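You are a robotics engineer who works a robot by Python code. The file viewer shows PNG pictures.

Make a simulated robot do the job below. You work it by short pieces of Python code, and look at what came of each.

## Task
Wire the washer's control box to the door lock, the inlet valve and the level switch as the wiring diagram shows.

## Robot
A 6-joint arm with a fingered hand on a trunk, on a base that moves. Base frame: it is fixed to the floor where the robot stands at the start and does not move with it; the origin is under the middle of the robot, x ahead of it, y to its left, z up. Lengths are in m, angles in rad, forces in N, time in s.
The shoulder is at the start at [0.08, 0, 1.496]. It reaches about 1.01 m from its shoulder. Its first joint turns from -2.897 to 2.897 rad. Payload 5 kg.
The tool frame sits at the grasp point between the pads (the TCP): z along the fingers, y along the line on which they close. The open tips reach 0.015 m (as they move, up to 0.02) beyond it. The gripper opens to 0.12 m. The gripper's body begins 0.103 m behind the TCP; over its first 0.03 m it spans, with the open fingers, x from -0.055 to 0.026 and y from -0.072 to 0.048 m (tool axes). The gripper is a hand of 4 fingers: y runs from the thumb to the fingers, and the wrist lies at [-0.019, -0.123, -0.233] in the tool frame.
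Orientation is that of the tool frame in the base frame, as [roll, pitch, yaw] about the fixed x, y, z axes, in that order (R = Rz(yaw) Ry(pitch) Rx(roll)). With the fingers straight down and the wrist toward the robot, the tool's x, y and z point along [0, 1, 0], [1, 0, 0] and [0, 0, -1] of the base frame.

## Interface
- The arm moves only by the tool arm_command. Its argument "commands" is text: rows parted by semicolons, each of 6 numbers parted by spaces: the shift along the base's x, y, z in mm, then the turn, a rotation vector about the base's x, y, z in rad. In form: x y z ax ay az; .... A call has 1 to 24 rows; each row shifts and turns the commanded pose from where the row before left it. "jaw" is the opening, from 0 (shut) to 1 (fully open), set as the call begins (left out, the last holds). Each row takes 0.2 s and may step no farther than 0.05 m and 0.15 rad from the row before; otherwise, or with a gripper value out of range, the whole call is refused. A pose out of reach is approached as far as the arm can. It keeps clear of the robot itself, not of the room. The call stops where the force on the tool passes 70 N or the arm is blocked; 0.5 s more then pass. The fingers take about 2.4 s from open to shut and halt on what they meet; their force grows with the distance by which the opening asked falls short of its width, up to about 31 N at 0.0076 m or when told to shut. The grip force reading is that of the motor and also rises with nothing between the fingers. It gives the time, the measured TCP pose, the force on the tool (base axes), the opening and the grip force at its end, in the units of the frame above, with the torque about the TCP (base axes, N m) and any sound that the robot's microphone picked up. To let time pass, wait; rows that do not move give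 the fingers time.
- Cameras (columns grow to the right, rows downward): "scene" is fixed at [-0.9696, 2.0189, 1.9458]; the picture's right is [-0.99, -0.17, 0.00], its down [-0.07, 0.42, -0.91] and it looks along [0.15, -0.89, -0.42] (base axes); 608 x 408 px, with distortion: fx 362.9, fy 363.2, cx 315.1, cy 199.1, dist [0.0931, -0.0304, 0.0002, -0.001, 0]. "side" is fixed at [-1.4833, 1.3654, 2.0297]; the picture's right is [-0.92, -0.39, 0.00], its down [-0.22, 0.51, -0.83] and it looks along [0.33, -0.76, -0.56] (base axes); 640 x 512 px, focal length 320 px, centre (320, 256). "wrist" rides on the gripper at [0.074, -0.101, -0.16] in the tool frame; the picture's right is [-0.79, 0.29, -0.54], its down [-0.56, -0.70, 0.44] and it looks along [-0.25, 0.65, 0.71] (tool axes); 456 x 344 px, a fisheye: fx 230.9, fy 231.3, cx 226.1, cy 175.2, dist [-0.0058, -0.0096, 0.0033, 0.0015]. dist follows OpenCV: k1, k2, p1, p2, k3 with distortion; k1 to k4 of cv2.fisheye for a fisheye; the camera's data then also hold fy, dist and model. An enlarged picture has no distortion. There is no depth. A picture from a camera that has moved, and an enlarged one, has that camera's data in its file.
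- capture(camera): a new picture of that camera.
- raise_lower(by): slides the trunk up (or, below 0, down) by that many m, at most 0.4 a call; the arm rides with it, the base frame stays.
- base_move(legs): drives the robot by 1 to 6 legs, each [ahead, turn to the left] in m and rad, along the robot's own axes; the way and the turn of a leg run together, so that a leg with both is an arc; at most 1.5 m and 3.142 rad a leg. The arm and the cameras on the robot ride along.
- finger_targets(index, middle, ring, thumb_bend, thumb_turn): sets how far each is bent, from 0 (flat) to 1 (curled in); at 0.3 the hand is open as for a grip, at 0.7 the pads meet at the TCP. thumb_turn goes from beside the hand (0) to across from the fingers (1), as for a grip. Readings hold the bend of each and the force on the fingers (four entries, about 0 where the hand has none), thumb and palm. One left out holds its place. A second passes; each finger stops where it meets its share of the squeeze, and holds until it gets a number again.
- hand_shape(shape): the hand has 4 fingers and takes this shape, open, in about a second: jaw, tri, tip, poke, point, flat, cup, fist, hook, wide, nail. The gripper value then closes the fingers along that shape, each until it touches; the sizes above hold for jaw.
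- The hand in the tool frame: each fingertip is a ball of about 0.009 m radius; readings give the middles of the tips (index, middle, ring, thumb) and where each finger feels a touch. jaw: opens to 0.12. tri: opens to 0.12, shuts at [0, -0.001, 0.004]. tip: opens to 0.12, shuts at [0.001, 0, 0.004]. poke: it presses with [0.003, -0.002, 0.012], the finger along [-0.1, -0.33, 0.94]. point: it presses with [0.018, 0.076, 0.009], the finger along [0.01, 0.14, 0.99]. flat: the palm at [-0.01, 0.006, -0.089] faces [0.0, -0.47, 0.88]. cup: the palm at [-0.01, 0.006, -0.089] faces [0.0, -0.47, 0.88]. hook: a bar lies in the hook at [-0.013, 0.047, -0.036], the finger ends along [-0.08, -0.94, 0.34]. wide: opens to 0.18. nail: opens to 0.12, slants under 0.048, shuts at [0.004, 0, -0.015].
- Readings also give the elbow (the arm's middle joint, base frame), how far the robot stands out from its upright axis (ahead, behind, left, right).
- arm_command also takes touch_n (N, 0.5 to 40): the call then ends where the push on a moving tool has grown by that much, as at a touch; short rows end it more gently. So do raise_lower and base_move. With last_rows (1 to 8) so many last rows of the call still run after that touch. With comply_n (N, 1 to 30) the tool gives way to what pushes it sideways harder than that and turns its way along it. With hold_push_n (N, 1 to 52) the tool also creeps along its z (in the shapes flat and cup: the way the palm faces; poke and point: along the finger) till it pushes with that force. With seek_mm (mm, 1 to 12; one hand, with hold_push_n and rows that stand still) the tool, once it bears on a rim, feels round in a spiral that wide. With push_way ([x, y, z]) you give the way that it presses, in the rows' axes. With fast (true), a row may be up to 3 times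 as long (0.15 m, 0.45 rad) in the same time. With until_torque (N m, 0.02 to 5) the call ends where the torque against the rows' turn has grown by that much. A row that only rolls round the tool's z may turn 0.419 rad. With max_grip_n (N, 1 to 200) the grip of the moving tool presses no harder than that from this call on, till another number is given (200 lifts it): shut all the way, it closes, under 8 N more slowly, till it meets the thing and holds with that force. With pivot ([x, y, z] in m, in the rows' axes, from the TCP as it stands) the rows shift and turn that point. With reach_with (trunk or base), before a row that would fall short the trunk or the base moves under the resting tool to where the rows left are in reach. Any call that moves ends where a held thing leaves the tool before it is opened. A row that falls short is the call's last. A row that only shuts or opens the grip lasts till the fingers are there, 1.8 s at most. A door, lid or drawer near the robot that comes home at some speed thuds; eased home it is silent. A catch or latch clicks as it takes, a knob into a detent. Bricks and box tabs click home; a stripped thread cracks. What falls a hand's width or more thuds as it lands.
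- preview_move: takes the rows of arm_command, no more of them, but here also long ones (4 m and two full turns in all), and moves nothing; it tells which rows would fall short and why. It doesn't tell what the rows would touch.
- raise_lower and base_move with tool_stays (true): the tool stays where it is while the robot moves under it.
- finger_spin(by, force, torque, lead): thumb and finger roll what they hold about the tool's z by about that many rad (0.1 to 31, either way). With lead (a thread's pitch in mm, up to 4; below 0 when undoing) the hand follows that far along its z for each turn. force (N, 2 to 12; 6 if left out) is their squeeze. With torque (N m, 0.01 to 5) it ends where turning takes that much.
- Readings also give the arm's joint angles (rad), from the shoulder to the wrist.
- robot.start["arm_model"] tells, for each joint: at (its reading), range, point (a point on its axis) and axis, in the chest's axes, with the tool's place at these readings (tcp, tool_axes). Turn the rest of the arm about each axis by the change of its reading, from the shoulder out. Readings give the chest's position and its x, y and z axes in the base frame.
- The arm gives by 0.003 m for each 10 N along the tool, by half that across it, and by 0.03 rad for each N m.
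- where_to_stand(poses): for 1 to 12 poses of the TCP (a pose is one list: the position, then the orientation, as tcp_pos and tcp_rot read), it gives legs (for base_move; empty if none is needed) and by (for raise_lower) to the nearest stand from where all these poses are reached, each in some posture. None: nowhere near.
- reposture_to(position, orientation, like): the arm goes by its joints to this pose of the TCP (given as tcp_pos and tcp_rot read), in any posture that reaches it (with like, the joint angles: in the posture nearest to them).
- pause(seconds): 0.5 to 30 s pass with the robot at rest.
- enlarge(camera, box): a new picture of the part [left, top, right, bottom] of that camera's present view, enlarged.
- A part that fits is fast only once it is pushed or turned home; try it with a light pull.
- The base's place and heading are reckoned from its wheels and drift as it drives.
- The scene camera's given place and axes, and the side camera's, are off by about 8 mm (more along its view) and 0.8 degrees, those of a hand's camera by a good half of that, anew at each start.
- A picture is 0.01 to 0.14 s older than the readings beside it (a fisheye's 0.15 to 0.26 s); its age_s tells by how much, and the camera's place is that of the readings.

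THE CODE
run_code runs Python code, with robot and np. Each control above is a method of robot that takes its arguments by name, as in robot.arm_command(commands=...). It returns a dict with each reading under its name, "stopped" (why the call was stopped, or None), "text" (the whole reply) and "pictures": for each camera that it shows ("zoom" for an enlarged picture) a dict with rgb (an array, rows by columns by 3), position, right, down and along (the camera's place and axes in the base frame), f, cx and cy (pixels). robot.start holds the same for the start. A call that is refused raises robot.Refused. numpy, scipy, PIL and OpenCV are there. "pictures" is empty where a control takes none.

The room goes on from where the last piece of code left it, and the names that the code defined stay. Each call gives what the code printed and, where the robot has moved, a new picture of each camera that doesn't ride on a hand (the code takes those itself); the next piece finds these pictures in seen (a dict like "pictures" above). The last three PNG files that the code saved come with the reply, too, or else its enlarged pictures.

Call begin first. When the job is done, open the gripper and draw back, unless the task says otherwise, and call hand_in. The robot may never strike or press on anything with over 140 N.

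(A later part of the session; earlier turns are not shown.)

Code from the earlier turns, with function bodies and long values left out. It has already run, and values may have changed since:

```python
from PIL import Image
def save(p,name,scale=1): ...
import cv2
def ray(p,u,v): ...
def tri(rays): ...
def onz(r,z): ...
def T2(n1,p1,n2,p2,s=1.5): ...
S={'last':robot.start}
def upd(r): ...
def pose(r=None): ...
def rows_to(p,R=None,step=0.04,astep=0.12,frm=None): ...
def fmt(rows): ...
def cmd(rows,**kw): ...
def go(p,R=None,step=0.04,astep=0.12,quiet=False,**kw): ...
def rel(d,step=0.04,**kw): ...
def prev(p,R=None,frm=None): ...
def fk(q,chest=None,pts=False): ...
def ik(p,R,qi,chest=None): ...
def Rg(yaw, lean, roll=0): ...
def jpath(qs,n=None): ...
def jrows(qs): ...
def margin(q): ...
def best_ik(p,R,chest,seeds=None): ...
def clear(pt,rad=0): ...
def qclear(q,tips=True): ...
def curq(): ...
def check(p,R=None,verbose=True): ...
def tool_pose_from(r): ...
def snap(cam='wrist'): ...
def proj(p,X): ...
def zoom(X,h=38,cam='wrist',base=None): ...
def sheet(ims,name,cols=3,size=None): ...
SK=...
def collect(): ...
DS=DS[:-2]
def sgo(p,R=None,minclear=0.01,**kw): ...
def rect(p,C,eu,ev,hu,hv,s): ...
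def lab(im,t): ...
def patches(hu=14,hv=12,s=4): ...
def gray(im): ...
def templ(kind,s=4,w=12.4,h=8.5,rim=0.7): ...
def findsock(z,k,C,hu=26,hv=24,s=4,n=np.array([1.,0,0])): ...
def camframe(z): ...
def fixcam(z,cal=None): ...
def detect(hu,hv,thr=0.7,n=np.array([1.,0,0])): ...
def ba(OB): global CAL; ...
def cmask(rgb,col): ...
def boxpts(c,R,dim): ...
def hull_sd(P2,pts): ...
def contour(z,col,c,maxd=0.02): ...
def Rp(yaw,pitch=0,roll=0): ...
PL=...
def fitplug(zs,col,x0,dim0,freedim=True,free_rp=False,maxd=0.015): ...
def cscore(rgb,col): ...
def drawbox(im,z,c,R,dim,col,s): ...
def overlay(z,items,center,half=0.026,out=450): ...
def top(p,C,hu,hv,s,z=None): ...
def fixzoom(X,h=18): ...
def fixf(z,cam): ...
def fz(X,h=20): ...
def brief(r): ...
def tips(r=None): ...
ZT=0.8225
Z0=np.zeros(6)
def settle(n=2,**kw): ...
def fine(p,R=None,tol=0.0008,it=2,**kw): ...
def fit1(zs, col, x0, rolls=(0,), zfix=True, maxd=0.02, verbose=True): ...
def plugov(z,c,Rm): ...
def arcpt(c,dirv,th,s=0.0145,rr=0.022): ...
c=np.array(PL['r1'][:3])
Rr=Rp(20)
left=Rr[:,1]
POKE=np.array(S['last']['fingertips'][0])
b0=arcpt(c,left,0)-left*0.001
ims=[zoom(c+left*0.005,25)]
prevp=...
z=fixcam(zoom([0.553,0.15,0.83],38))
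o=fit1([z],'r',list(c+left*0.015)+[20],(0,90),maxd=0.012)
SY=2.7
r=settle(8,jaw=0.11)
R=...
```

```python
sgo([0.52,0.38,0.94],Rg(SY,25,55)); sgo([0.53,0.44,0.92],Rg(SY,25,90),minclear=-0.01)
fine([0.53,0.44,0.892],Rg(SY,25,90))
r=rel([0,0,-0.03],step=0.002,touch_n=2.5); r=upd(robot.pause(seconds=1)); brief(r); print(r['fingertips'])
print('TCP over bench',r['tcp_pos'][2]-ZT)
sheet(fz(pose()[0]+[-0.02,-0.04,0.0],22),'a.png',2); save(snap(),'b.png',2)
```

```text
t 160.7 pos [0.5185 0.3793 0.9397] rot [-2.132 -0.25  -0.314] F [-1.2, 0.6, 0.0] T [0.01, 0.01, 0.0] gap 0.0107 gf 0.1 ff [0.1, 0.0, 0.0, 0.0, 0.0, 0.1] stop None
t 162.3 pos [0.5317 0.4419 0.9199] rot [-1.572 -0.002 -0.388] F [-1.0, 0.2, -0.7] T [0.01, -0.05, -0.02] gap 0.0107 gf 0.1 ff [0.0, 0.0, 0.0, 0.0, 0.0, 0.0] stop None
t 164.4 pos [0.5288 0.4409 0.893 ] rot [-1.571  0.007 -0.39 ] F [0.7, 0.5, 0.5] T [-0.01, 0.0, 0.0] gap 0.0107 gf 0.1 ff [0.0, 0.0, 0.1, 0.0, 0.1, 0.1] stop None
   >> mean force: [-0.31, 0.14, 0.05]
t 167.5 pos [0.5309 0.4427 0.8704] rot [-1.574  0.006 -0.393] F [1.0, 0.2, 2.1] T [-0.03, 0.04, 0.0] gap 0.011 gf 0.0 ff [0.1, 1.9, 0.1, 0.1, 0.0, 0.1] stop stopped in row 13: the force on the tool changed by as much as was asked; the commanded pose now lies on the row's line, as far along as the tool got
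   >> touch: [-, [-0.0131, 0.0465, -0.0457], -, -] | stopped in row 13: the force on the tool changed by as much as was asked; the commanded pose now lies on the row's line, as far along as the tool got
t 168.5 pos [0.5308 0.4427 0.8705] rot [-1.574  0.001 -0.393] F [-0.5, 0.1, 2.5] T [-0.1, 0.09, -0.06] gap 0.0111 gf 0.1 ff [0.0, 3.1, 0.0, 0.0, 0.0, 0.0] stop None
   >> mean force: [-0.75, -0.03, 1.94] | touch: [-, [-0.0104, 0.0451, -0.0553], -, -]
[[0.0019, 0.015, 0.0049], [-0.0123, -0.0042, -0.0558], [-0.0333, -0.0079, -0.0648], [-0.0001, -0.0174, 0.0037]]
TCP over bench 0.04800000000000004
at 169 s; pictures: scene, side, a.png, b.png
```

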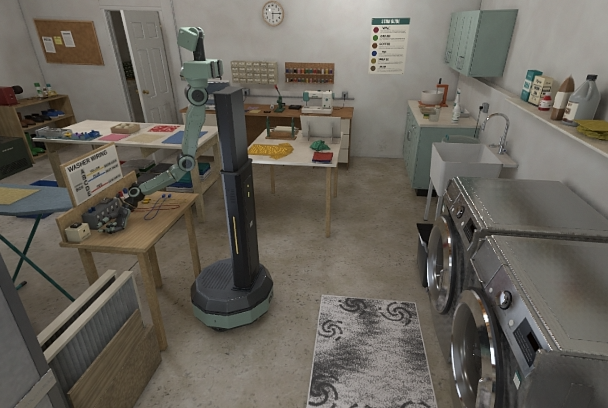

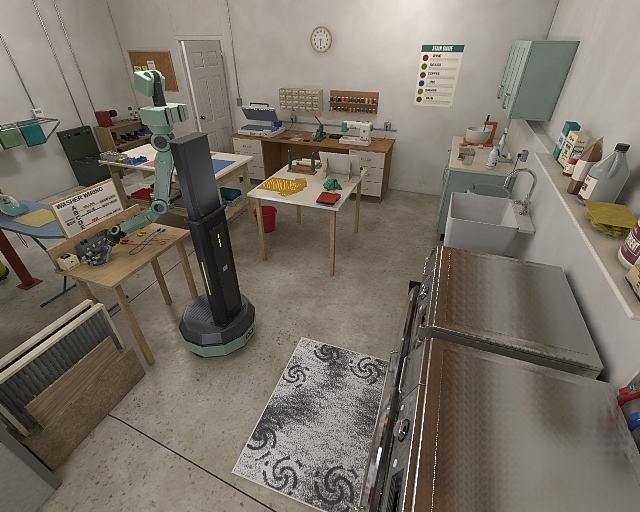

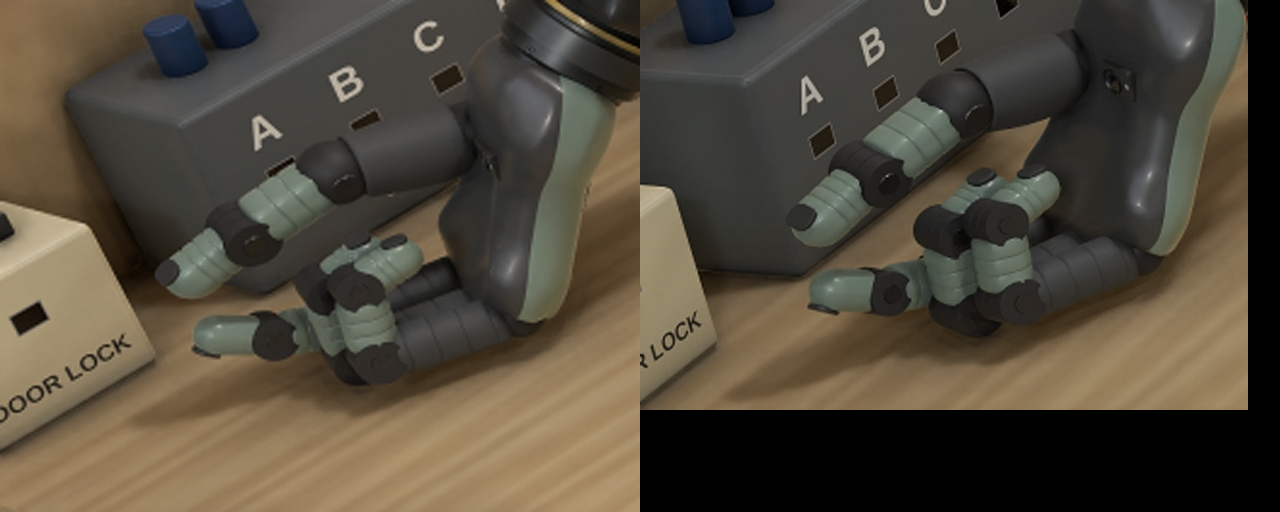

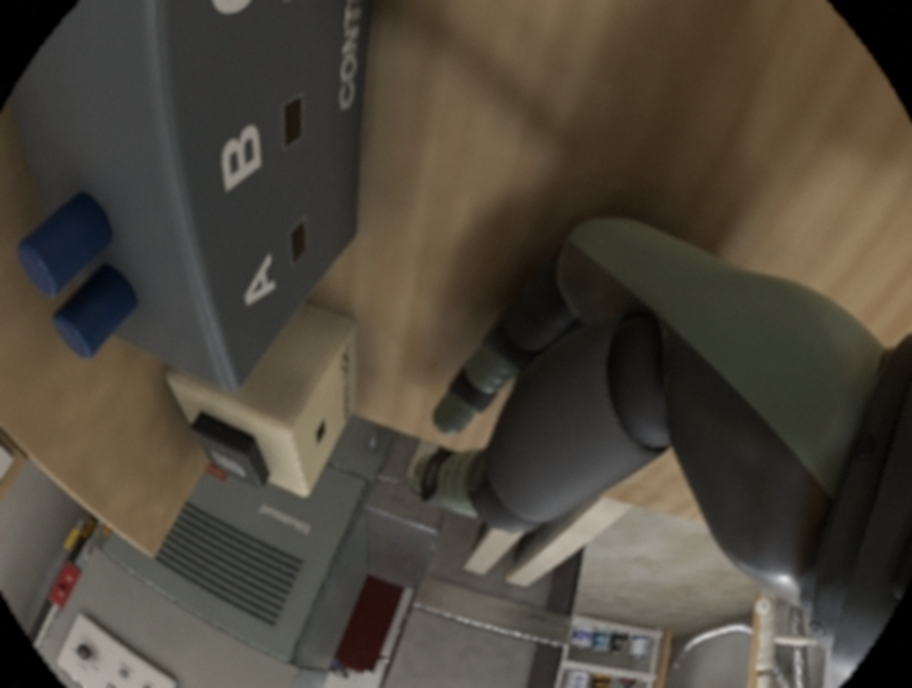

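```python
rel([0,0,0.05],step=0.02)
PL['r1']=[0.552,0.156,0.831,19]
for k in PL:
    for a in [15,25]:
        for seed in ([0,0.2,0,1.3,-0.5,-1.5,2.2],[0,0.2,0,1.3,2.6,1.5,-0.5],[0,0.2,0,1.3,-2.8,1.5,-0.5]):
            q,e=ik(np.array(PL[k][:3])+[0,0,0.007],Rg(PL[k][3],a,-6),seed,[0,0,1.56])
            if k[0]=='b' or seed[4]==-0.5: print(k,a,q.round(2),round(e,4),round(margin(q),2))
for yaw in [-60,-45,-30]:
    q,e=ik(np.array([0.48,-0.07,0.838]),Rg(yaw,25,-6),[0,0.2,0,1.3,-0.5,-1.5,2.2]); print(yaw,q.round(2),e)
    q,e=ik(np.array([0.48,-0.07,0.88]),Rg(yaw,25,-6),[0,0.2,0,1.3,-0.5,-1.5,2.2]); print(yaw,q.round(2),e)
```

```text
t 169.5 pos [0.5305 0.4407 0.9203] rot [-1.569  0.001 -0.392] F [0.2, -0.1, 0.8] T [0.01, 0.01, -0.01] gap 0.0111 gf 0.1 ff [0.0, 0.1, 0.0, 0.0, 0.0, 0.1] stop None
r1 15 [-0.65  0.21  0.    1.1  -0.8  -1.4   2.15] 0.0 0.6
r1 25 [-0.68  0.13  0.    1.15 -0.89 -1.29  2.31] 0.0 0.69
r2 15 [-0.57  0.16  0.    1.16 -0.82 -1.31  2.04] 0.0 0.69
r2 25 [-0.58  0.08  0.    1.21 -0.9  -1.18  2.2 ] 0.0 0.8
y1 15 [-0.41 -0.    0.    1.36 -0.81 -1.3   1.97] 0.0 0.71
y1 25 [-0.42 -0.08  0.    1.39 -0.89 -1.15  2.14] 0.0 0.86
y2 15 [-0.3  -0.01  0.    1.37 -0.81 -1.22  1.89] 0.0 0.79
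y2 25 [-0.3  -0.08  0.    1.4  -0.89 -1.05  2.05] 0.0 0.95
b1 15 [-0.03  0.43  0.    0.8  -0.35 -1.92  3.  ] 0.0142 0.0
b1 15 [-0.04  0.47  0.    0.7   2.81  1.89 -0.07] 0.0 0.06
b1 15 [ 0.07  0.42  0.    0.9  -2.86  2.01  0.12] 0.2207 0.0
b1 25 [-0.07  0.36  0.    0.92 -0.46 -1.95  3.  ] 0.0425 0.0
b1 25 [-0.11  0.49  0.    0.6   2.72  1.84  0.08] 0.0 0.15
b1 25 [ 0.    0.44  0.    0.85 -2.86  2.01  0.28] 0.2552 0.0
b2 15 [-0.02  0.31  0.    0.97 -0.36 -1.98  3.  ] 0.0056 0.0
b2 15 [-0.03  0.32  0.    0.94  2.79  1.98 -0.11] 0.0 0.03
b2 15 [ 0.07  0.34  0.    0.97 -2.86  2.01  0.13] 0.2237 0.0
b2 25 [-0.06  0.26  0.    1.05 -0.47 -1.99  3.  ] 0.0346 0.0
b2 25 [-0.1   0.33  0.    0.88  2.7   1.95  0.03] 0.0 0.06
b2 25 [-0.02  0.37  0.    0.9  -2.86  2.01  0.31] 0.257 0.0
-60 [-0.21  0.34  0.    0.88 -0.58 -1.86  2.98] 1.9656781312211567e-09
-60 [-0.21  0.28  0.    1.1  -0.61 -1.99  2.88] 1.090569181849254e-08
-45 [-0.26  0.2   0.    1.08 -0.7  -1.79  2.77] 1.6219896755756163e-13
-45 [-0.26  0.16  0.    1.27 -0.73 -1.9   2.67] 4.47326232669686e-12
-30 [-0.29  0.07  0.    1.25 -0.79 -1.66  2.58] 7.537138240197229e-11
-30 [-0.29  0.04  0.    1.42 -0.8  -1.76  2.48] 5.08645391793036e-08
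at 170 s; pictures: scene, side
```

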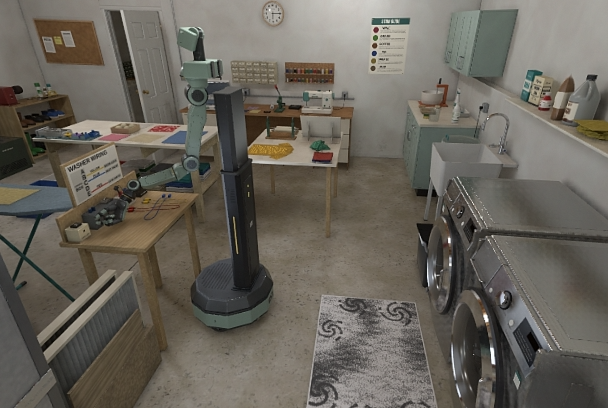

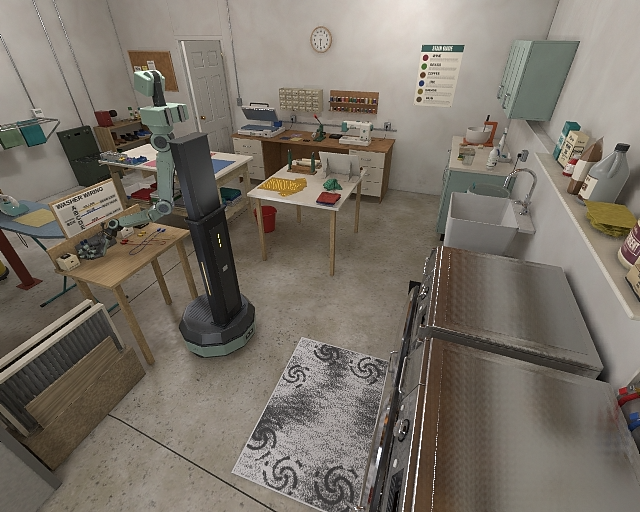

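```python
def cscore(rgb,col):
    f=cv2.GaussianBlur(rgb.astype(np.float32),(0,0),0.8); R_,G_,B_=f[...,0],f[...,1],f[...,2]; s=R_+G_+B_+12
    if col=='r': return ((R_-G_)/s-0.28)/0.1
    if col=='b': return ((B_-R_)/s-0.02)/0.1
    if col=='y': return ((G_-B_)/s-0.205)/0.06
for k in ['b1','b2']:
    zs=[fixcam(d['z']['blue']) for d in DS if 'blue' in d['z']]
    x,e,n=fitplug(zs,'b',PL[k],[24,13,16],free_rp=True,maxd=0.008); print(k,x.round(1),round(e,2),n); PL[k]=list(x[:3]/1000)+[x[3]]
r=upd(robot.raise_lower(by=0.008))
sgo([0.52,0.33,0.97],Rg(20,20,45))
sgo([0.52,0.15,0.98],Rg(60,5,5))
sgo([0.53,-0.04,0.95],Rg(102,-10,0)); settle(3,jaw=0.19)
z=fixcam(zoom([0.455,-0.088,0.83],36))
for k in ['b1','b2']: fit1([z],'b',PL[k],(0,),maxd=0.012)
sheet([z]+[plugov(z,PL[k][:3],Rp(PL[k][3])) for k in ['b1','b2']],'a.png',3,450); print(S['last']['fingertips'])
```

```text
b1 [470.6 -85.2 833.5 -78.6  25.8  13.6  15.7  -0.6  -0.1] 0.5 7
b2 [431.6 -92.6 834.3 -79.3  24.8  13.8  14.7   5.6  -1.3] 0.47 5
t 172.4 pos [0.5201 0.3305 0.9683] rot [-2.323 -0.246  0.099] F [0.0, -0.4, -0.1] T [0.0, -0.04, 0.03] gap 0.0111 gf 0.0 ff [0.0, 0.0, 0.1, 0.1, 0.0, 0.0] stop None
t 174.8 pos [0.5186 0.1484 0.982 ] rot [-3.06  -0.084  1.035] F [0.0, 0.6, 0.4] T [-0.03, -0.02, 0.0] gap 0.0111 gf 0.1 ff [0.1, 0.0, 0.1, 0.0, 0.1, 0.0] stop None
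t 176.7 pos [ 0.533  -0.04    0.9474] rot [-3.14   0.172  1.782] F [0.1, 0.2, 0.5] T [0.03, 0.03, 0.01] gap 0.0111 gf 0.1 ff [0.0, 0.0, 0.0, 0.0, 0.1, 0.0] stop None
 roll 0 cost 7.5 [  0.4727  -0.0868   0.8312 -80.1552] med 0.31 1
 roll 0 cost 12.8 [  0.4327  -0.0948   0.8312 -78.6583] med 0.69 1
[[0.0013, 0.0203, 0.0047], [-0.0102, -0.0046, -0.0562], [-0.0333, -0.0079, -0.0648], [0.0, -0.0213, 0.004]]
at 178 s; pictures: scene, side, a.png
```

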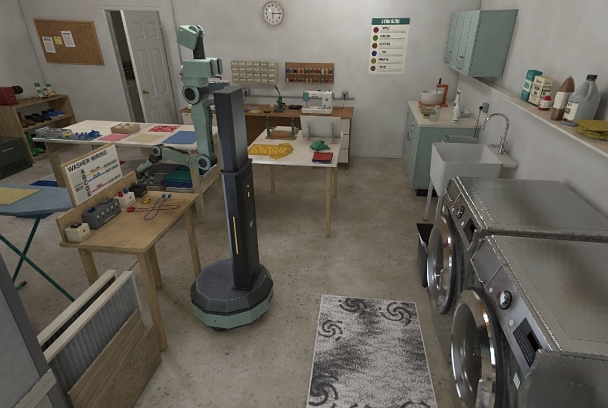

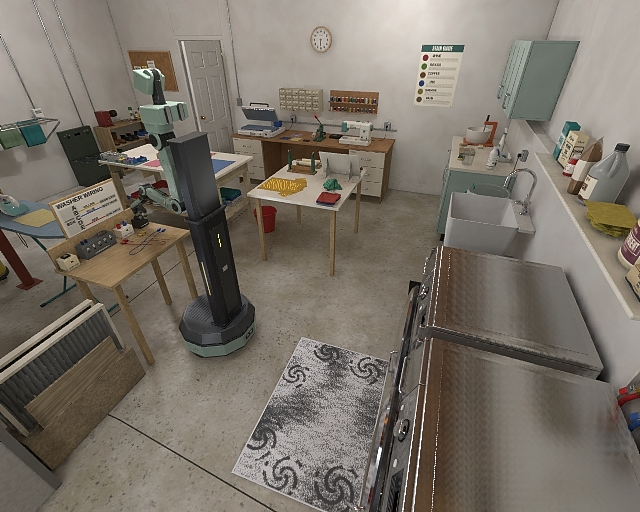

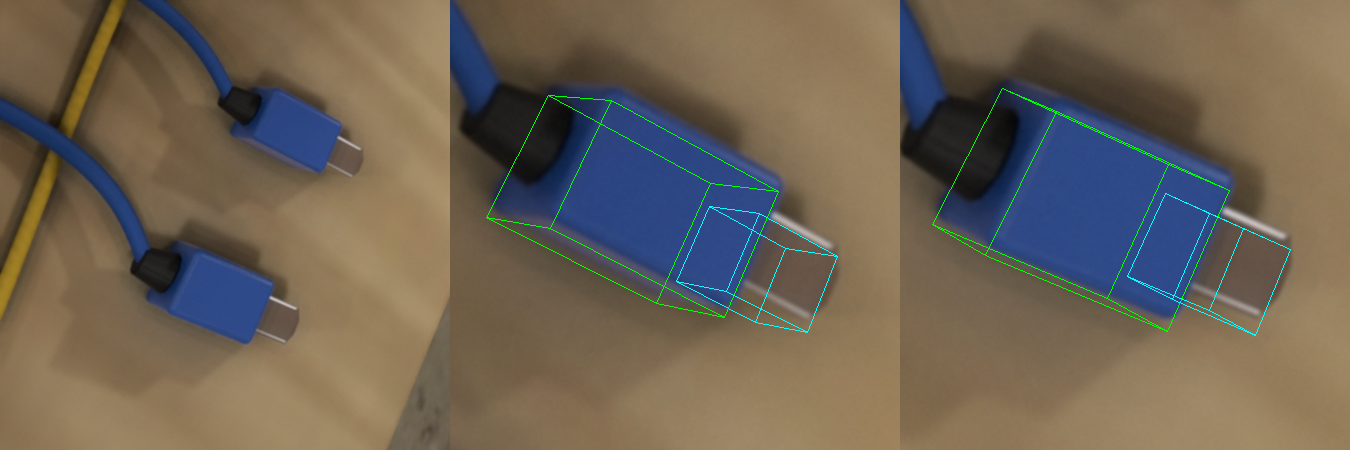

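```python
PIN=np.array([0.0007,-0.0005,0.0044])
c=np.array([0.472,-0.0862,0.8345]); R=Rg(-79.5+180,-10)
sgo(c-R@PIN+[0,0,0.03],R,minclear=-0.02)
fine(c-R@PIN+[0,0,0.018],R)
ims=[zoom(c,30)]
r=rel([0,0,-0.018],step=0.003,touch_n=4); r=settle(2); brief(r); print(tips()[[0,3]])
ims+=[zoom(c,30)]+fz(c,10); sheet(ims,'a.png',2,456)
```

```text
t 178.9 pos [ 0.4708 -0.0881  0.8677] rot [-3.14   0.169  1.754] F [0.2, -0.8, -0.4] T [0.02, -0.01, -0.02] gap 0.0191 gf 0.0 ff [0.1, 0.1, 0.1, 0.1, 0.0, 0.1] stop None
t 180.9 pos [ 0.473  -0.086   0.8567] rot [3.139 0.173 1.753] F [-0.2, -0.3, 0.0] T [-0.01, 0.02, -0.02] gap 0.0191 gf 0.0 ff [0.0, 0.0, 0.0, 0.1, 0.0, 0.0] stop None
   >> mean force: [-0.01, 0.57, 0.07]
t 182.5 pos [ 0.4737 -0.0851  0.8399] rot [3.139 0.173 1.753] F [-0.1, 0.8, 0.1] T [-0.01, -0.01, 0.0] gap 0.0192 gf 0.0 ff [0.0, 0.0, 0.0, 0.0, 0.0, 0.1] stop None
t 183.0 pos [ 0.4737 -0.0851  0.8401] rot [3.139 0.173 1.753] F [-0.2, 0.8, 0.2] T [0.05, -0.03, 0.0] gap 0.0192 gf 0.1 ff [0.0, 0.0, 0.0, 0.0, 0.0, 0.1] stop None
   >> mean force: [0.11, -0.04, -0.32]
[[ 0.4936 -0.0809  0.8353]
 [ 0.4529 -0.0896  0.8361]]
at 183 s; pictures: scene, side, a.png
```

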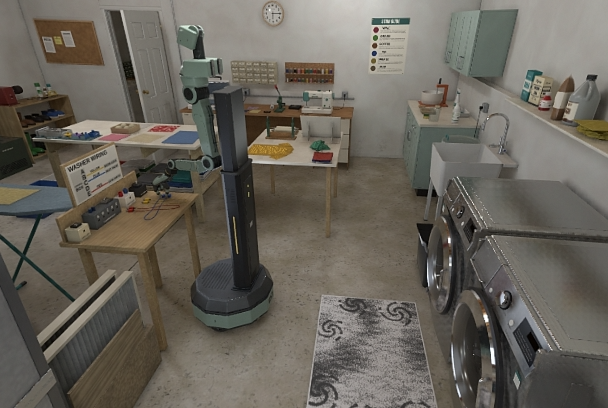

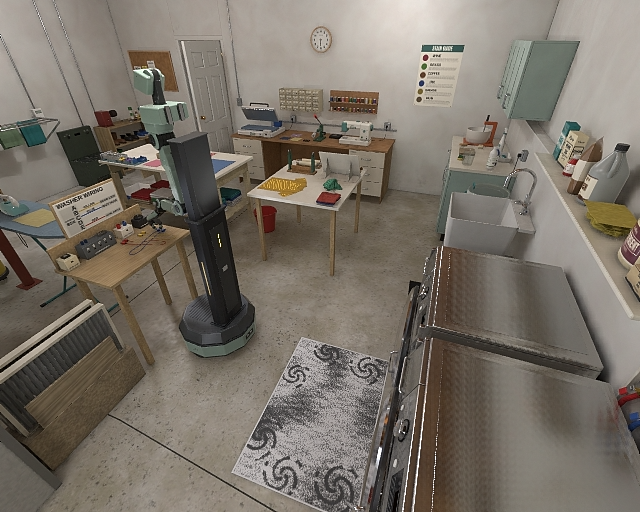

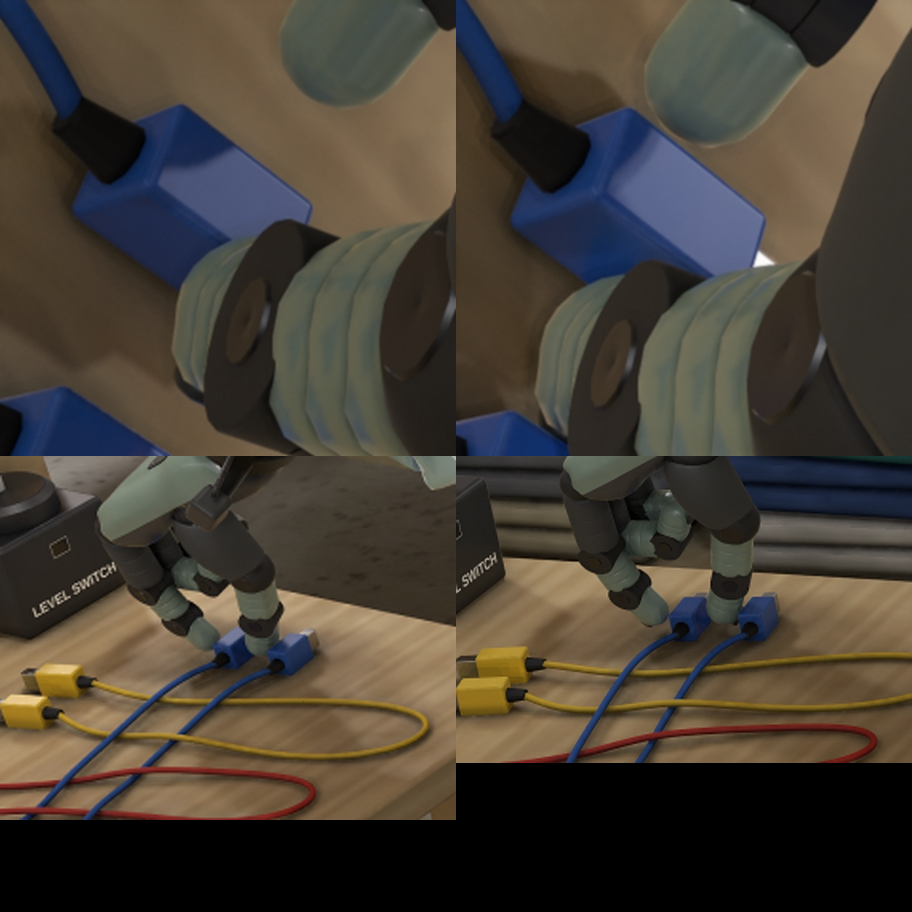

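```python
rel([0,0,-0.002],touch_n=4)
r=settle(4,jaw=0,max_grip_n=15); brief(r); r=upd(robot.pause(seconds=1)); brief(r); print(r['fingertips'],r['bend'])
ims=[zoom(c,30)]
r=rel([0,0.003,0.03],step=0.006); print(r['fingertips'])
cc=tips()[[0,3]].mean(0)
ims+=[zoom(cc,30)]+fz(cc,12); sheet(ims,'a.png',2,456)
```

```text
t 183.5 pos [ 0.4732 -0.0853  0.8392] rot [3.139 0.173 1.753] F [0.6, 0.0, 0.2] T [-0.01, -0.01, 0.0] gap 0.0192 gf 0.1 ff [0.0, 0.0, 0.0, 0.0, 0.0, 0.0] stop None
t 185.2 pos [ 0.472  -0.0861  0.8373] rot [3.137 0.173 1.753] F [-0.5, -0.3, 1.1] T [0.01, 0.01, 0.04] gap 0.0072 gf 15.2 ff [14.1, 0.0, 0.0, 0.0, 14.4, 0.0] stop None
   >> mean force: [0.03, 0.14, 0.42] | touch: [[0.0023, 0.0062, 0.0051], -, -, [0.0005, -0.0072, 0.0037]]
t 186.2 pos [ 0.472  -0.0861  0.8373] rot [3.137 0.173 1.753] F [-0.1, -0.5, 0.3] T [-0.01, -0.01, 0.01] gap 0.0072 gf 15.4 ff [14.1, 0.0, 0.0, 0.0, 14.3, 0.0] stop None
   >> mean force: [-0.23, 0.16, 0.74] | touch: [[0.002, 0.0062, 0.0047], -, -, [-0.0002, -0.0081, 0.0028]]
[[0.0021, 0.0119, 0.0054], [-0.0112, -0.0025, -0.0686], [-0.0333, -0.0064, -0.0779], [-0.0008, -0.0159, 0.0033]] [0.66, 1.0, 1.0, 0.67, 1.0]
t 187.7 pos [ 0.473  -0.0815  0.8683] rot [3.139 0.173 1.753] F [-0.3, 0.7, 0.3] T [-0.02, 0.01, 0.0] gap 0.0072 gf 15.0 ff [14.3, 0.0, 0.0, 0.0, 14.1, 0.1] stop None
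   >> touch: [[0.0024, 0.0058, 0.0055], -, -, [0.0, -0.0077, 0.0022]]
[[0.0021, 0.0119, 0.0054], [-0.0112, -0.0025, -0.0686], [-0.0333, -0.0064, -0.0779], [-0.0008, -0.0159, 0.0033]]
at 188 s; pictures: scene, side, a.png
```

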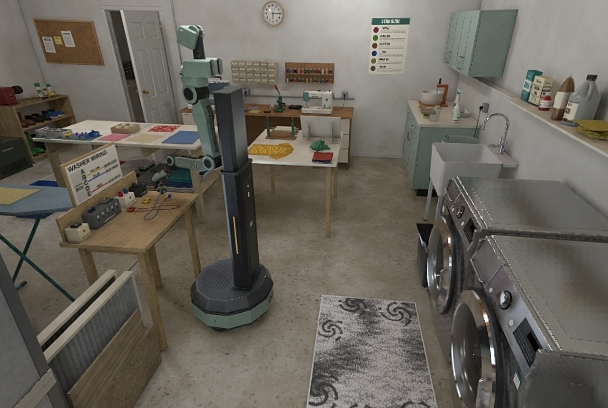

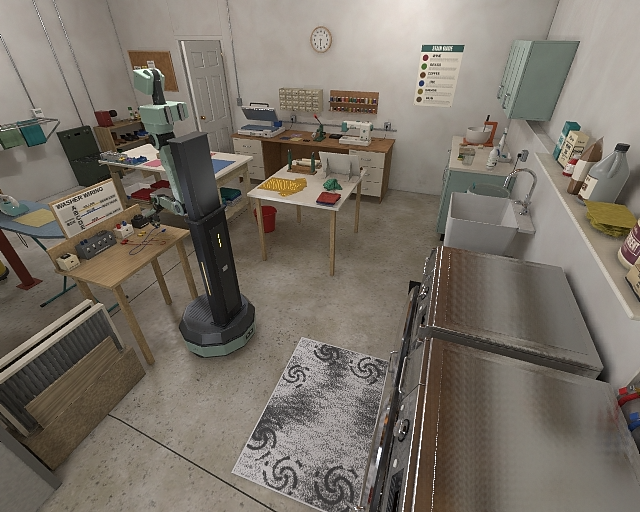

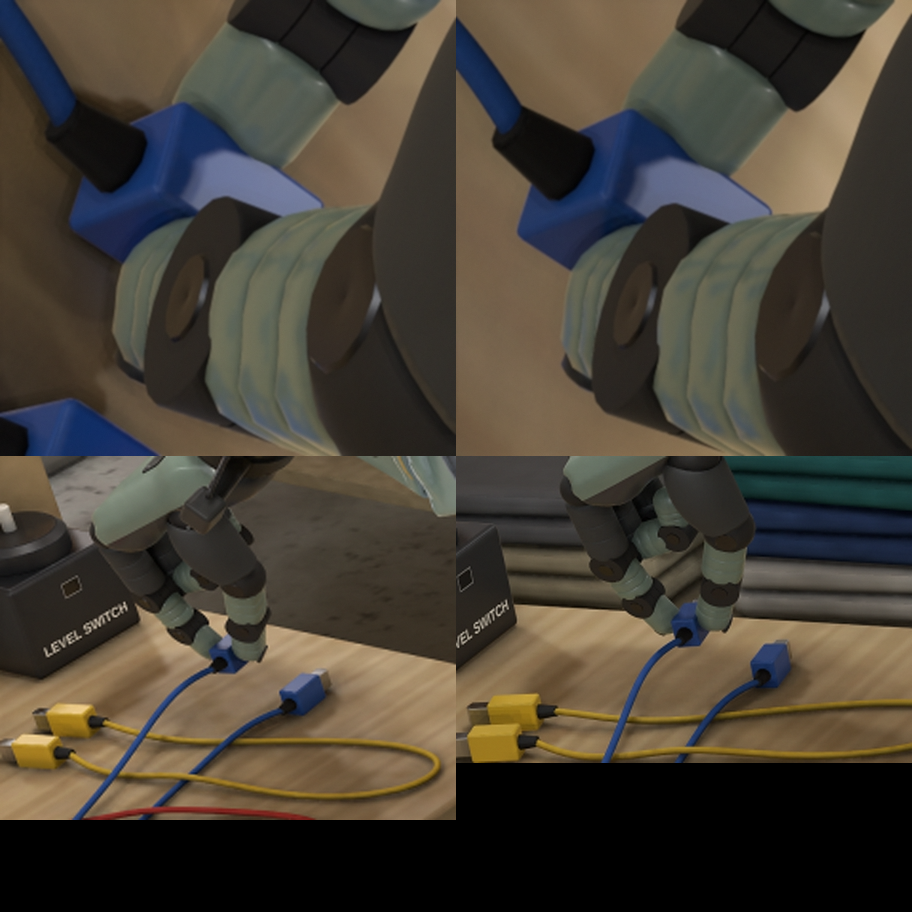

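```python
for p,yaw in [([0.51,-0.05,0.875],-58),([0.535,0.01,0.875],-35),([0.543,0.075,0.865],-15)]:
    sgo(p,Rg(yaw+180,-12),minclear=-0.02,step=0.015,astep=0.08)
settle(2)
def topview(name,C=(0.43,0.08),hu=260,hv=190,s=2,cam=None):
    f=fixcam(snap()); Image.fromarray(top(f,C,hu,hv,s)).save(name)
def wide(name,X=(0.47,0.1,0.83),h=34):
    sheet(fz(np.array(X),h),name,2)
wide('a.png'); save(snap(),'b.png',2)
```

```text
t 189.3 pos [ 0.5113 -0.0514  0.8746] rot [-3.141  0.212  2.128] F [0.4, -0.4, 0.1] T [-0.03, -0.05, -0.06] gap 0.007 gf 15.3 ff [14.5, 0.0, 0.1, 0.0, 14.4, 0.1] stop None
   >> touch: [[0.0021, 0.0062, 0.0048], -, -, [0.0002, -0.0079, 0.0035]]
t 191.2 pos [0.5342 0.0102 0.875 ] rot [3.137 0.203 2.535] F [0.3, 0.0, 0.4] T [-0.04, 0.0, 0.03] gap 0.007 gf 15.0 ff [14.4, 0.0, 0.1, 0.1, 14.4, 0.0] stop None
   >> touch: [[0.0028, 0.0064, 0.0045], -, -, [0.0006, -0.0079, 0.0037]]
t 192.7 pos [0.543  0.0768 0.8641] rot [-3.136  0.212  2.877] F [0.1, 0.5, 0.1] T [-0.03, -0.04, -0.01] gap 0.007 gf 14.7 ff [14.4, 0.1, 0.0, 0.1, 14.4, 0.0] stop None
   >> touch: [[0.0022, 0.0055, 0.0051], -, -, [0.0003, -0.0078, 0.0042]]
at 193 s; pictures: scene, side, a.png, b.png
```

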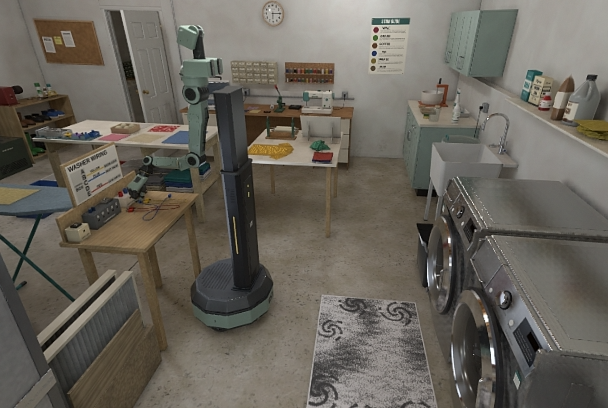

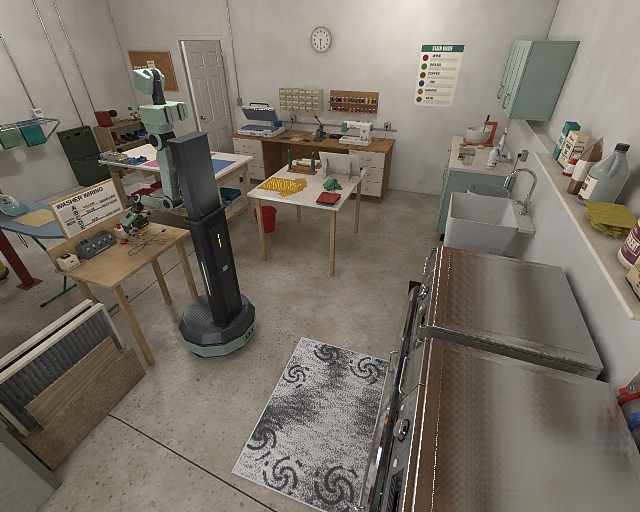

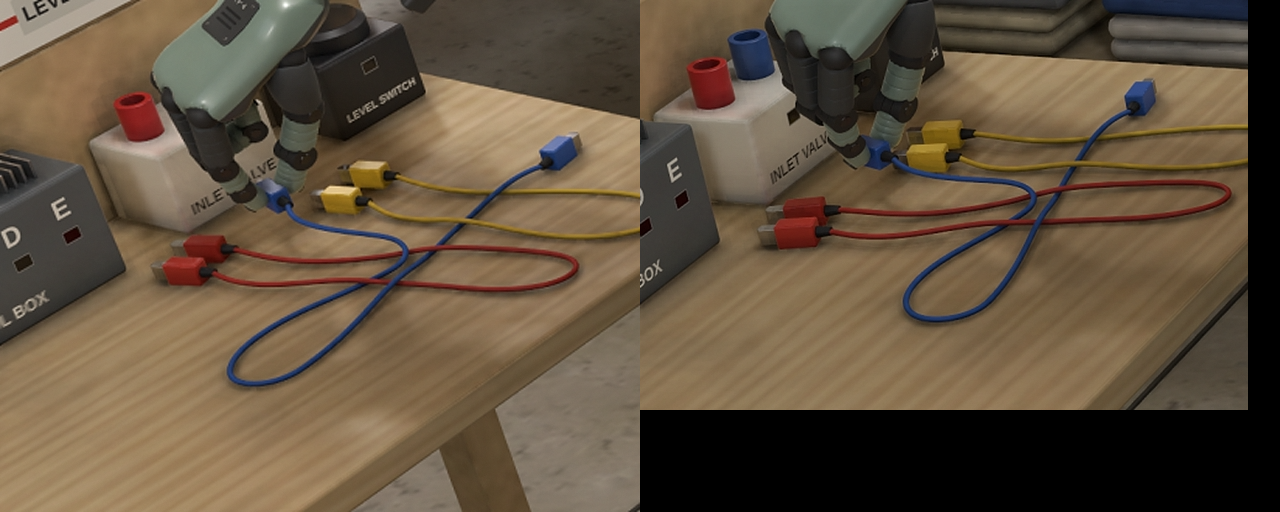

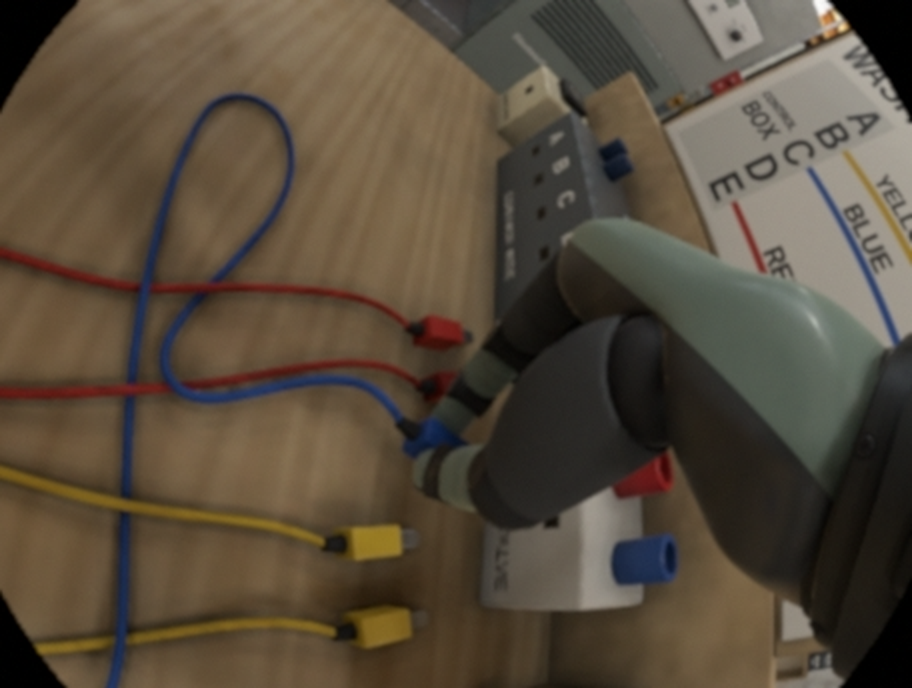

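```python
go([0.543,0.075,0.848],Rg(165,-11),step=0.008)
r=rel([0,0,-0.012],step=0.0015,touch_n=2)
r=settle(4,jaw=0.19); brief(r)
rel([-0.005,0,0.04],step=0.008)
sgo([0.52,0.06,0.95],Rg(150,-10,0)); settle(2)
wide('a.png'); save(snap(),'b.png',2)
```

```text
t 194.0 pos [0.5447 0.0748 0.8489] rot [-3.139  0.192  2.886] F [-0.4, 0.1, -0.9] T [0.01, -0.01, -0.02] gap 0.007 gf 14.9 ff [14.2, 0.0, 0.0, 0.0, 14.4, 0.0] stop None
   >> touch: [[0.0014, 0.0059, 0.0045], -, -, [-0.0004, -0.0079, 0.004]]
t 196.3 pos [0.5439 0.0744 0.8393] rot [-3.139  0.192  2.884] F [0.5, 0.1, 1.5] T [0.04, 0.0, -0.02] gap 0.007 gf 15.7 ff [14.4, 0.1, 0.0, 0.0, 14.5, 0.0] stop stopped in row 8: the force on the tool changed by as much as was asked; the commanded pose now lies on the row's line, as far along as the tool got
   >> touch: [[0.0028, 0.0054, 0.0055], -, -, [0.0001, -0.0081, 0.0035]] | stopped in row 8: the force on the tool changed by as much as was asked; the commanded pose now lies on the row's line, as far along as the tool got
t 198.3 pos [0.5441 0.0744 0.8391] rot [-3.139  0.192  2.884] F [0.2, -0.3, -0.6] T [0.05, -0.02, -0.01] gap 0.0248 gf 0.1 ff [0.0, 0.0, 0.1, 0.0, 0.1, 0.1] stop None
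   >> mean force: [0.21, 0.04, 0.37]
t 199.9 pos [0.5382 0.0749 0.88  ] rot [-3.139  0.193  2.884] F [-0.2, -0.3, -0.3] T [0.01, 0.0, -0.03] gap 0.0248 gf 0.0 ff [0.0, 0.0, 0.0, 0.1, 0.1, 0.1] stop None
Traceback (most recent call last):
  File "code42", line 6, in <module>
    sgo([0.52,0.06,0.95],Rg(150,-10,0)); settle(2)
    ~~~^^^^^^^^^^^^^^^^^^^^^^^^^^^^^^^^
  File "code15", line 6, in sgo
    if me>2e-3 or mc<minclear: raise Exception('unsafe %.4f %.2f %.3f %s'%(me,mm,mc,q))
                               ^^^^^^^^^^^^^^^^^^^^^^^^^^^^^^^^^^^^^^^^^^^^^^^^^^^^^^^^
Exception: unsafe 0.0000 0.64 0.003 [ 0.1026 -0.0429  0.      1.8201  0.5273 -1.366  -1.208 ]
at 200 s; pictures: scene, side
```

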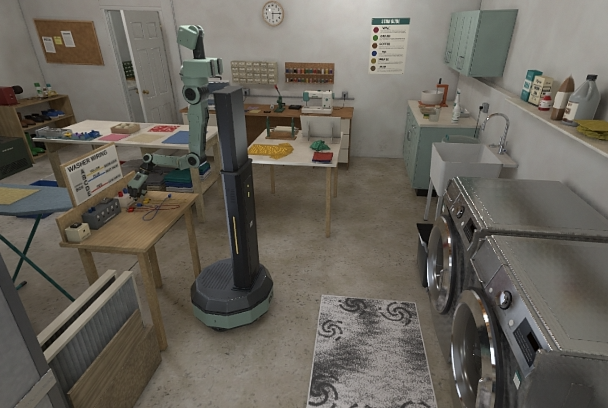

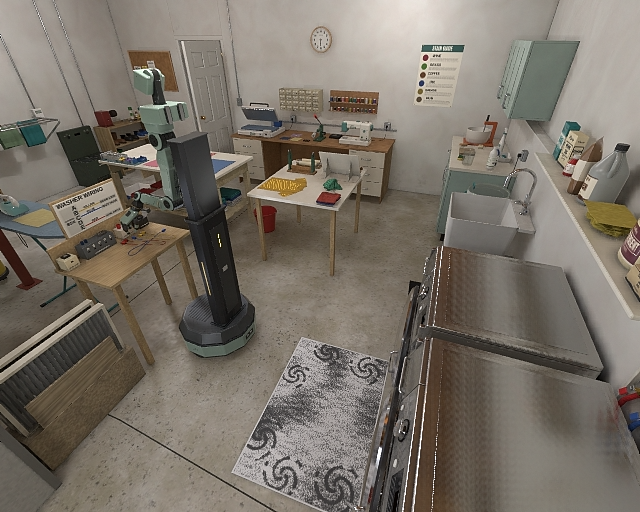

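```python
sgo([0.52,0.07,0.95],Rg(150,-10,0),minclear=-0.005); settle(2)
wide('a.png')
sgo([0.53,0.06,0.97],Rg(85,0,0))
sgo([0.545,-0.04,0.92],Rg(17,25,-6)); settle(3,jaw=0.19)
z=fixcam(zoom([0.535,0.025,0.83],45))
o={}
for k,x0 in [('y1',PL['y1']),('y2',PL['y2']),('b1',[0.545,0.075,0.831,-15])]:
    o[k]=fit1([z],k[0],x0,(0,),maxd=0.015)
sheet([z]+[plugov(z,o[k][2][:3],Rp(o[k][2][3])) for k in o if o[k]],'b.png',2,450); print(S['last']['fingertips'])
```

```text
t 201.0 pos [0.5203 0.0705 0.9485] rot [3.137 0.173 2.619] F [0.1, -0.2, -0.2] T [-0.05, 0.0, 0.0] gap 0.0248 gf 0.1 ff [0.1, 0.0, 0.0, 0.0, 0.1, 0.1] stop None
t 204.0 pos [0.5318 0.0599 0.9695] rot [-3.141 -0.001  1.479] F [-0.4, 0.5, -0.3] T [0.01, -0.02, -0.01] gap 0.0248 gf 0.1 ff [0.0, 0.0, 0.0, 0.0, 0.0, 0.0] stop None
t 206.6 pos [ 0.544  -0.0406  0.9206] rot [ 3.023 -0.435  0.346] F [1.1, 0.4, 0.6] T [-0.01, -0.02, -0.03] gap 0.0248 gf 0.0 ff [0.1, 0.0, 0.0, 0.0, 0.0, 0.1] stop None
 roll 0 cost 9.3 [ 0.53    0.0288  0.8312 15.7947] med 0.52 1
 roll 0 cost 13.1 [ 0.5424 -0.0089  0.8312 16.1232] med 0.73 1
 roll 0 cost 9.3 [0.5476 0.0708 0.8312 9.3917] med 0.54 1
[[0.0009, 0.0199, 0.0053], [-0.011, -0.0036, -0.0555], [-0.0329, -0.008, -0.0647], [0.0003, -0.0225, 0.0027]]
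at 207 s; pictures: scene, side, a.png, b.png
```

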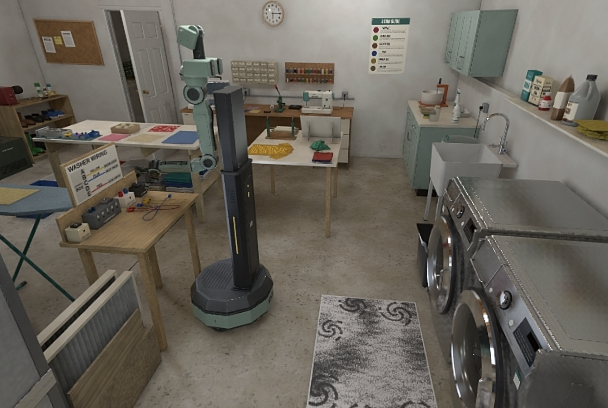

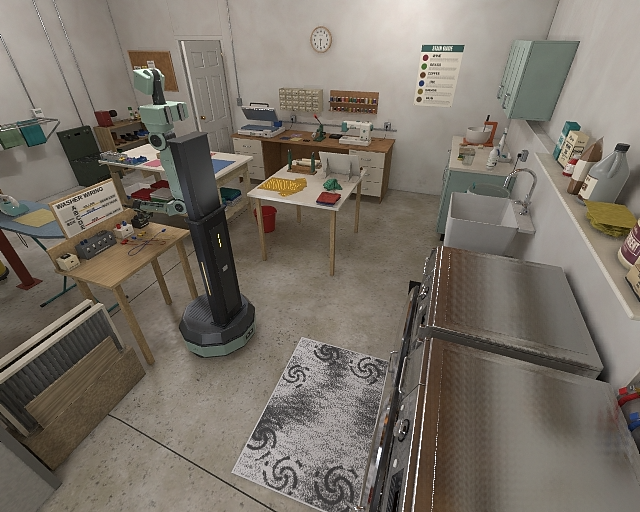

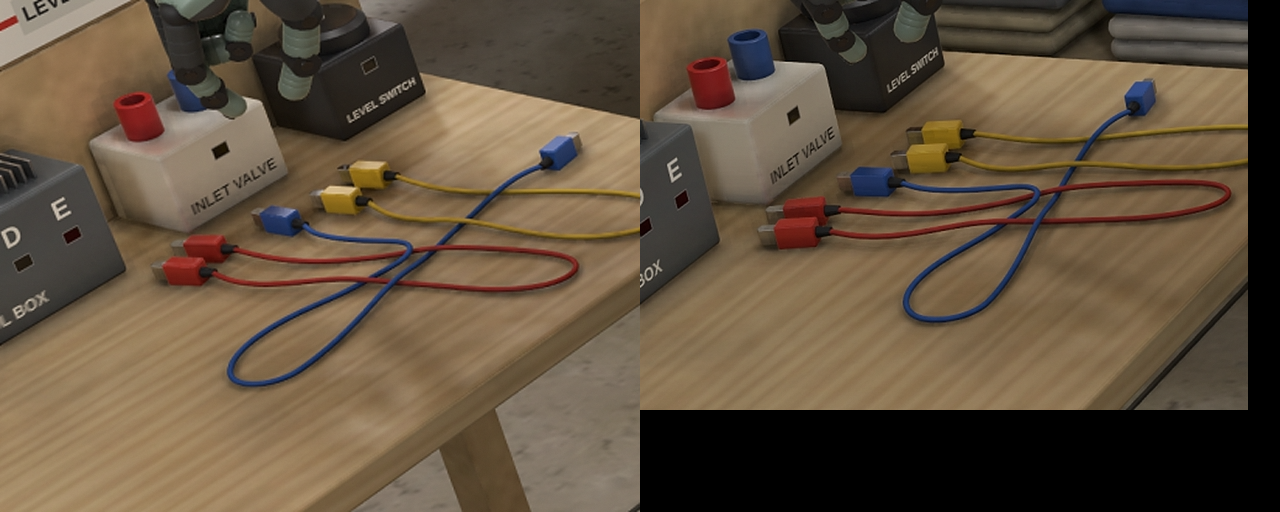

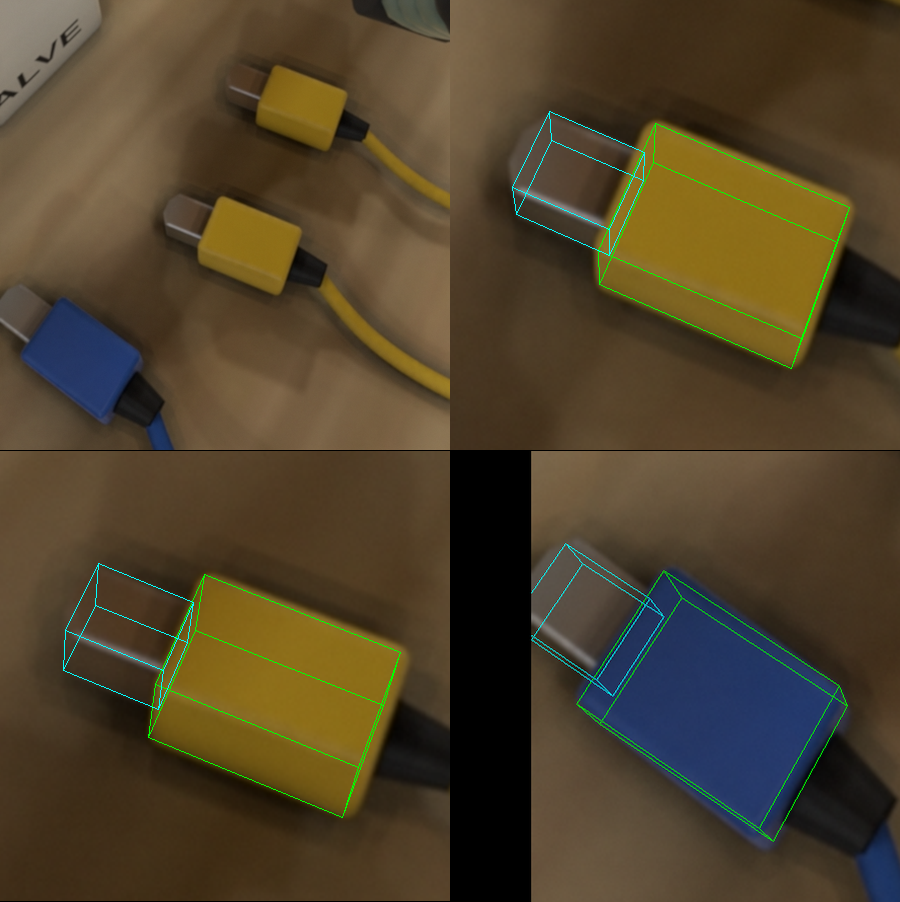

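```python
PIN=np.array([0.0007,-0.001,0.0042])
def approach(c,yaw,lean=25,roll=-5,back=0.001,zc=0.8335,jaw=0.19):
    R=Rg(yaw,lean,roll); c=np.array([c[0],c[1],zc])-Rp(yaw)[:,0]*back
    p=c-R@PIN
    sgo(p+[0,0,0.035],R,minclear=-0.03,quiet=True); settle(2,jaw=jaw)
    fine(p+[0,0,0.018],R,tol=0.0007)
    d=p-pose()[0]
    r=cmd([np.r_[0,0,d[2]*1000/7,0,0,0]]*7,touch_n=4)
    if r['stopped']: brief(r)
    r=settle(2); brief(r); print('tips',tips()[[0,3]].ravel(),'want',c)
    return c
c=approach([0.530,0.0292],16.5)
ims=[zoom(c,30)]+fz(c,10); sheet(ims,'a.png',3,456)
```

```text
t 211.0 pos [0.5265 0.0275 0.8564] rot [ 3.042 -0.436  0.336] F [-0.1, 0.3, 0.1] T [-0.02, 0.0, -0.02] gap 0.0246 gf 0.1 ff [0.0, 0.0, 0.0, 0.1, 0.0, 0.0] stop None
   >> mean force: [0.18, 0.16, 0.17]
t 213.2 pos [0.5247 0.0286 0.8376] rot [ 3.042 -0.432  0.336] F [-0.4, 0.5, 0.4] T [0.0, -0.02, 0.02] gap 0.0246 gf 0.0 ff [0.0, 0.0, 0.0, 0.0, 0.6, 0.1] stop stopped in row 7: the force on the tool changed by as much as was asked; the commanded pose now lies on the row's line, as far along as the tool got
   >> touch: [-, -, -, [-0.0077, -0.0236, 0.0146]] | stopped in row 7: the force on the tool changed by as much as was asked; the commanded pose now lies on the row's line, as far along as the tool got
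t 213.7 pos [0.5256 0.0277 0.8396] rot [ 3.042 -0.434  0.335] F [0.1, 0.0, 1.7] T [0.06, 0.02, 0.01] gap 0.0214 gf 0.1 ff [0.1, 0.0, 0.1, 0.0, 1.9, 0.0] stop None
   >> mean force: [-0.39, 0.2, 1.41] | touch: [-, -, -, [-0.008, -0.0235, 0.0151]]
tips [0.5344 0.0092 0.837  0.5206 0.0479 0.8341] want [0.529  0.0289 0.8335]
at 214 s; pictures: scene, side, a.png
```

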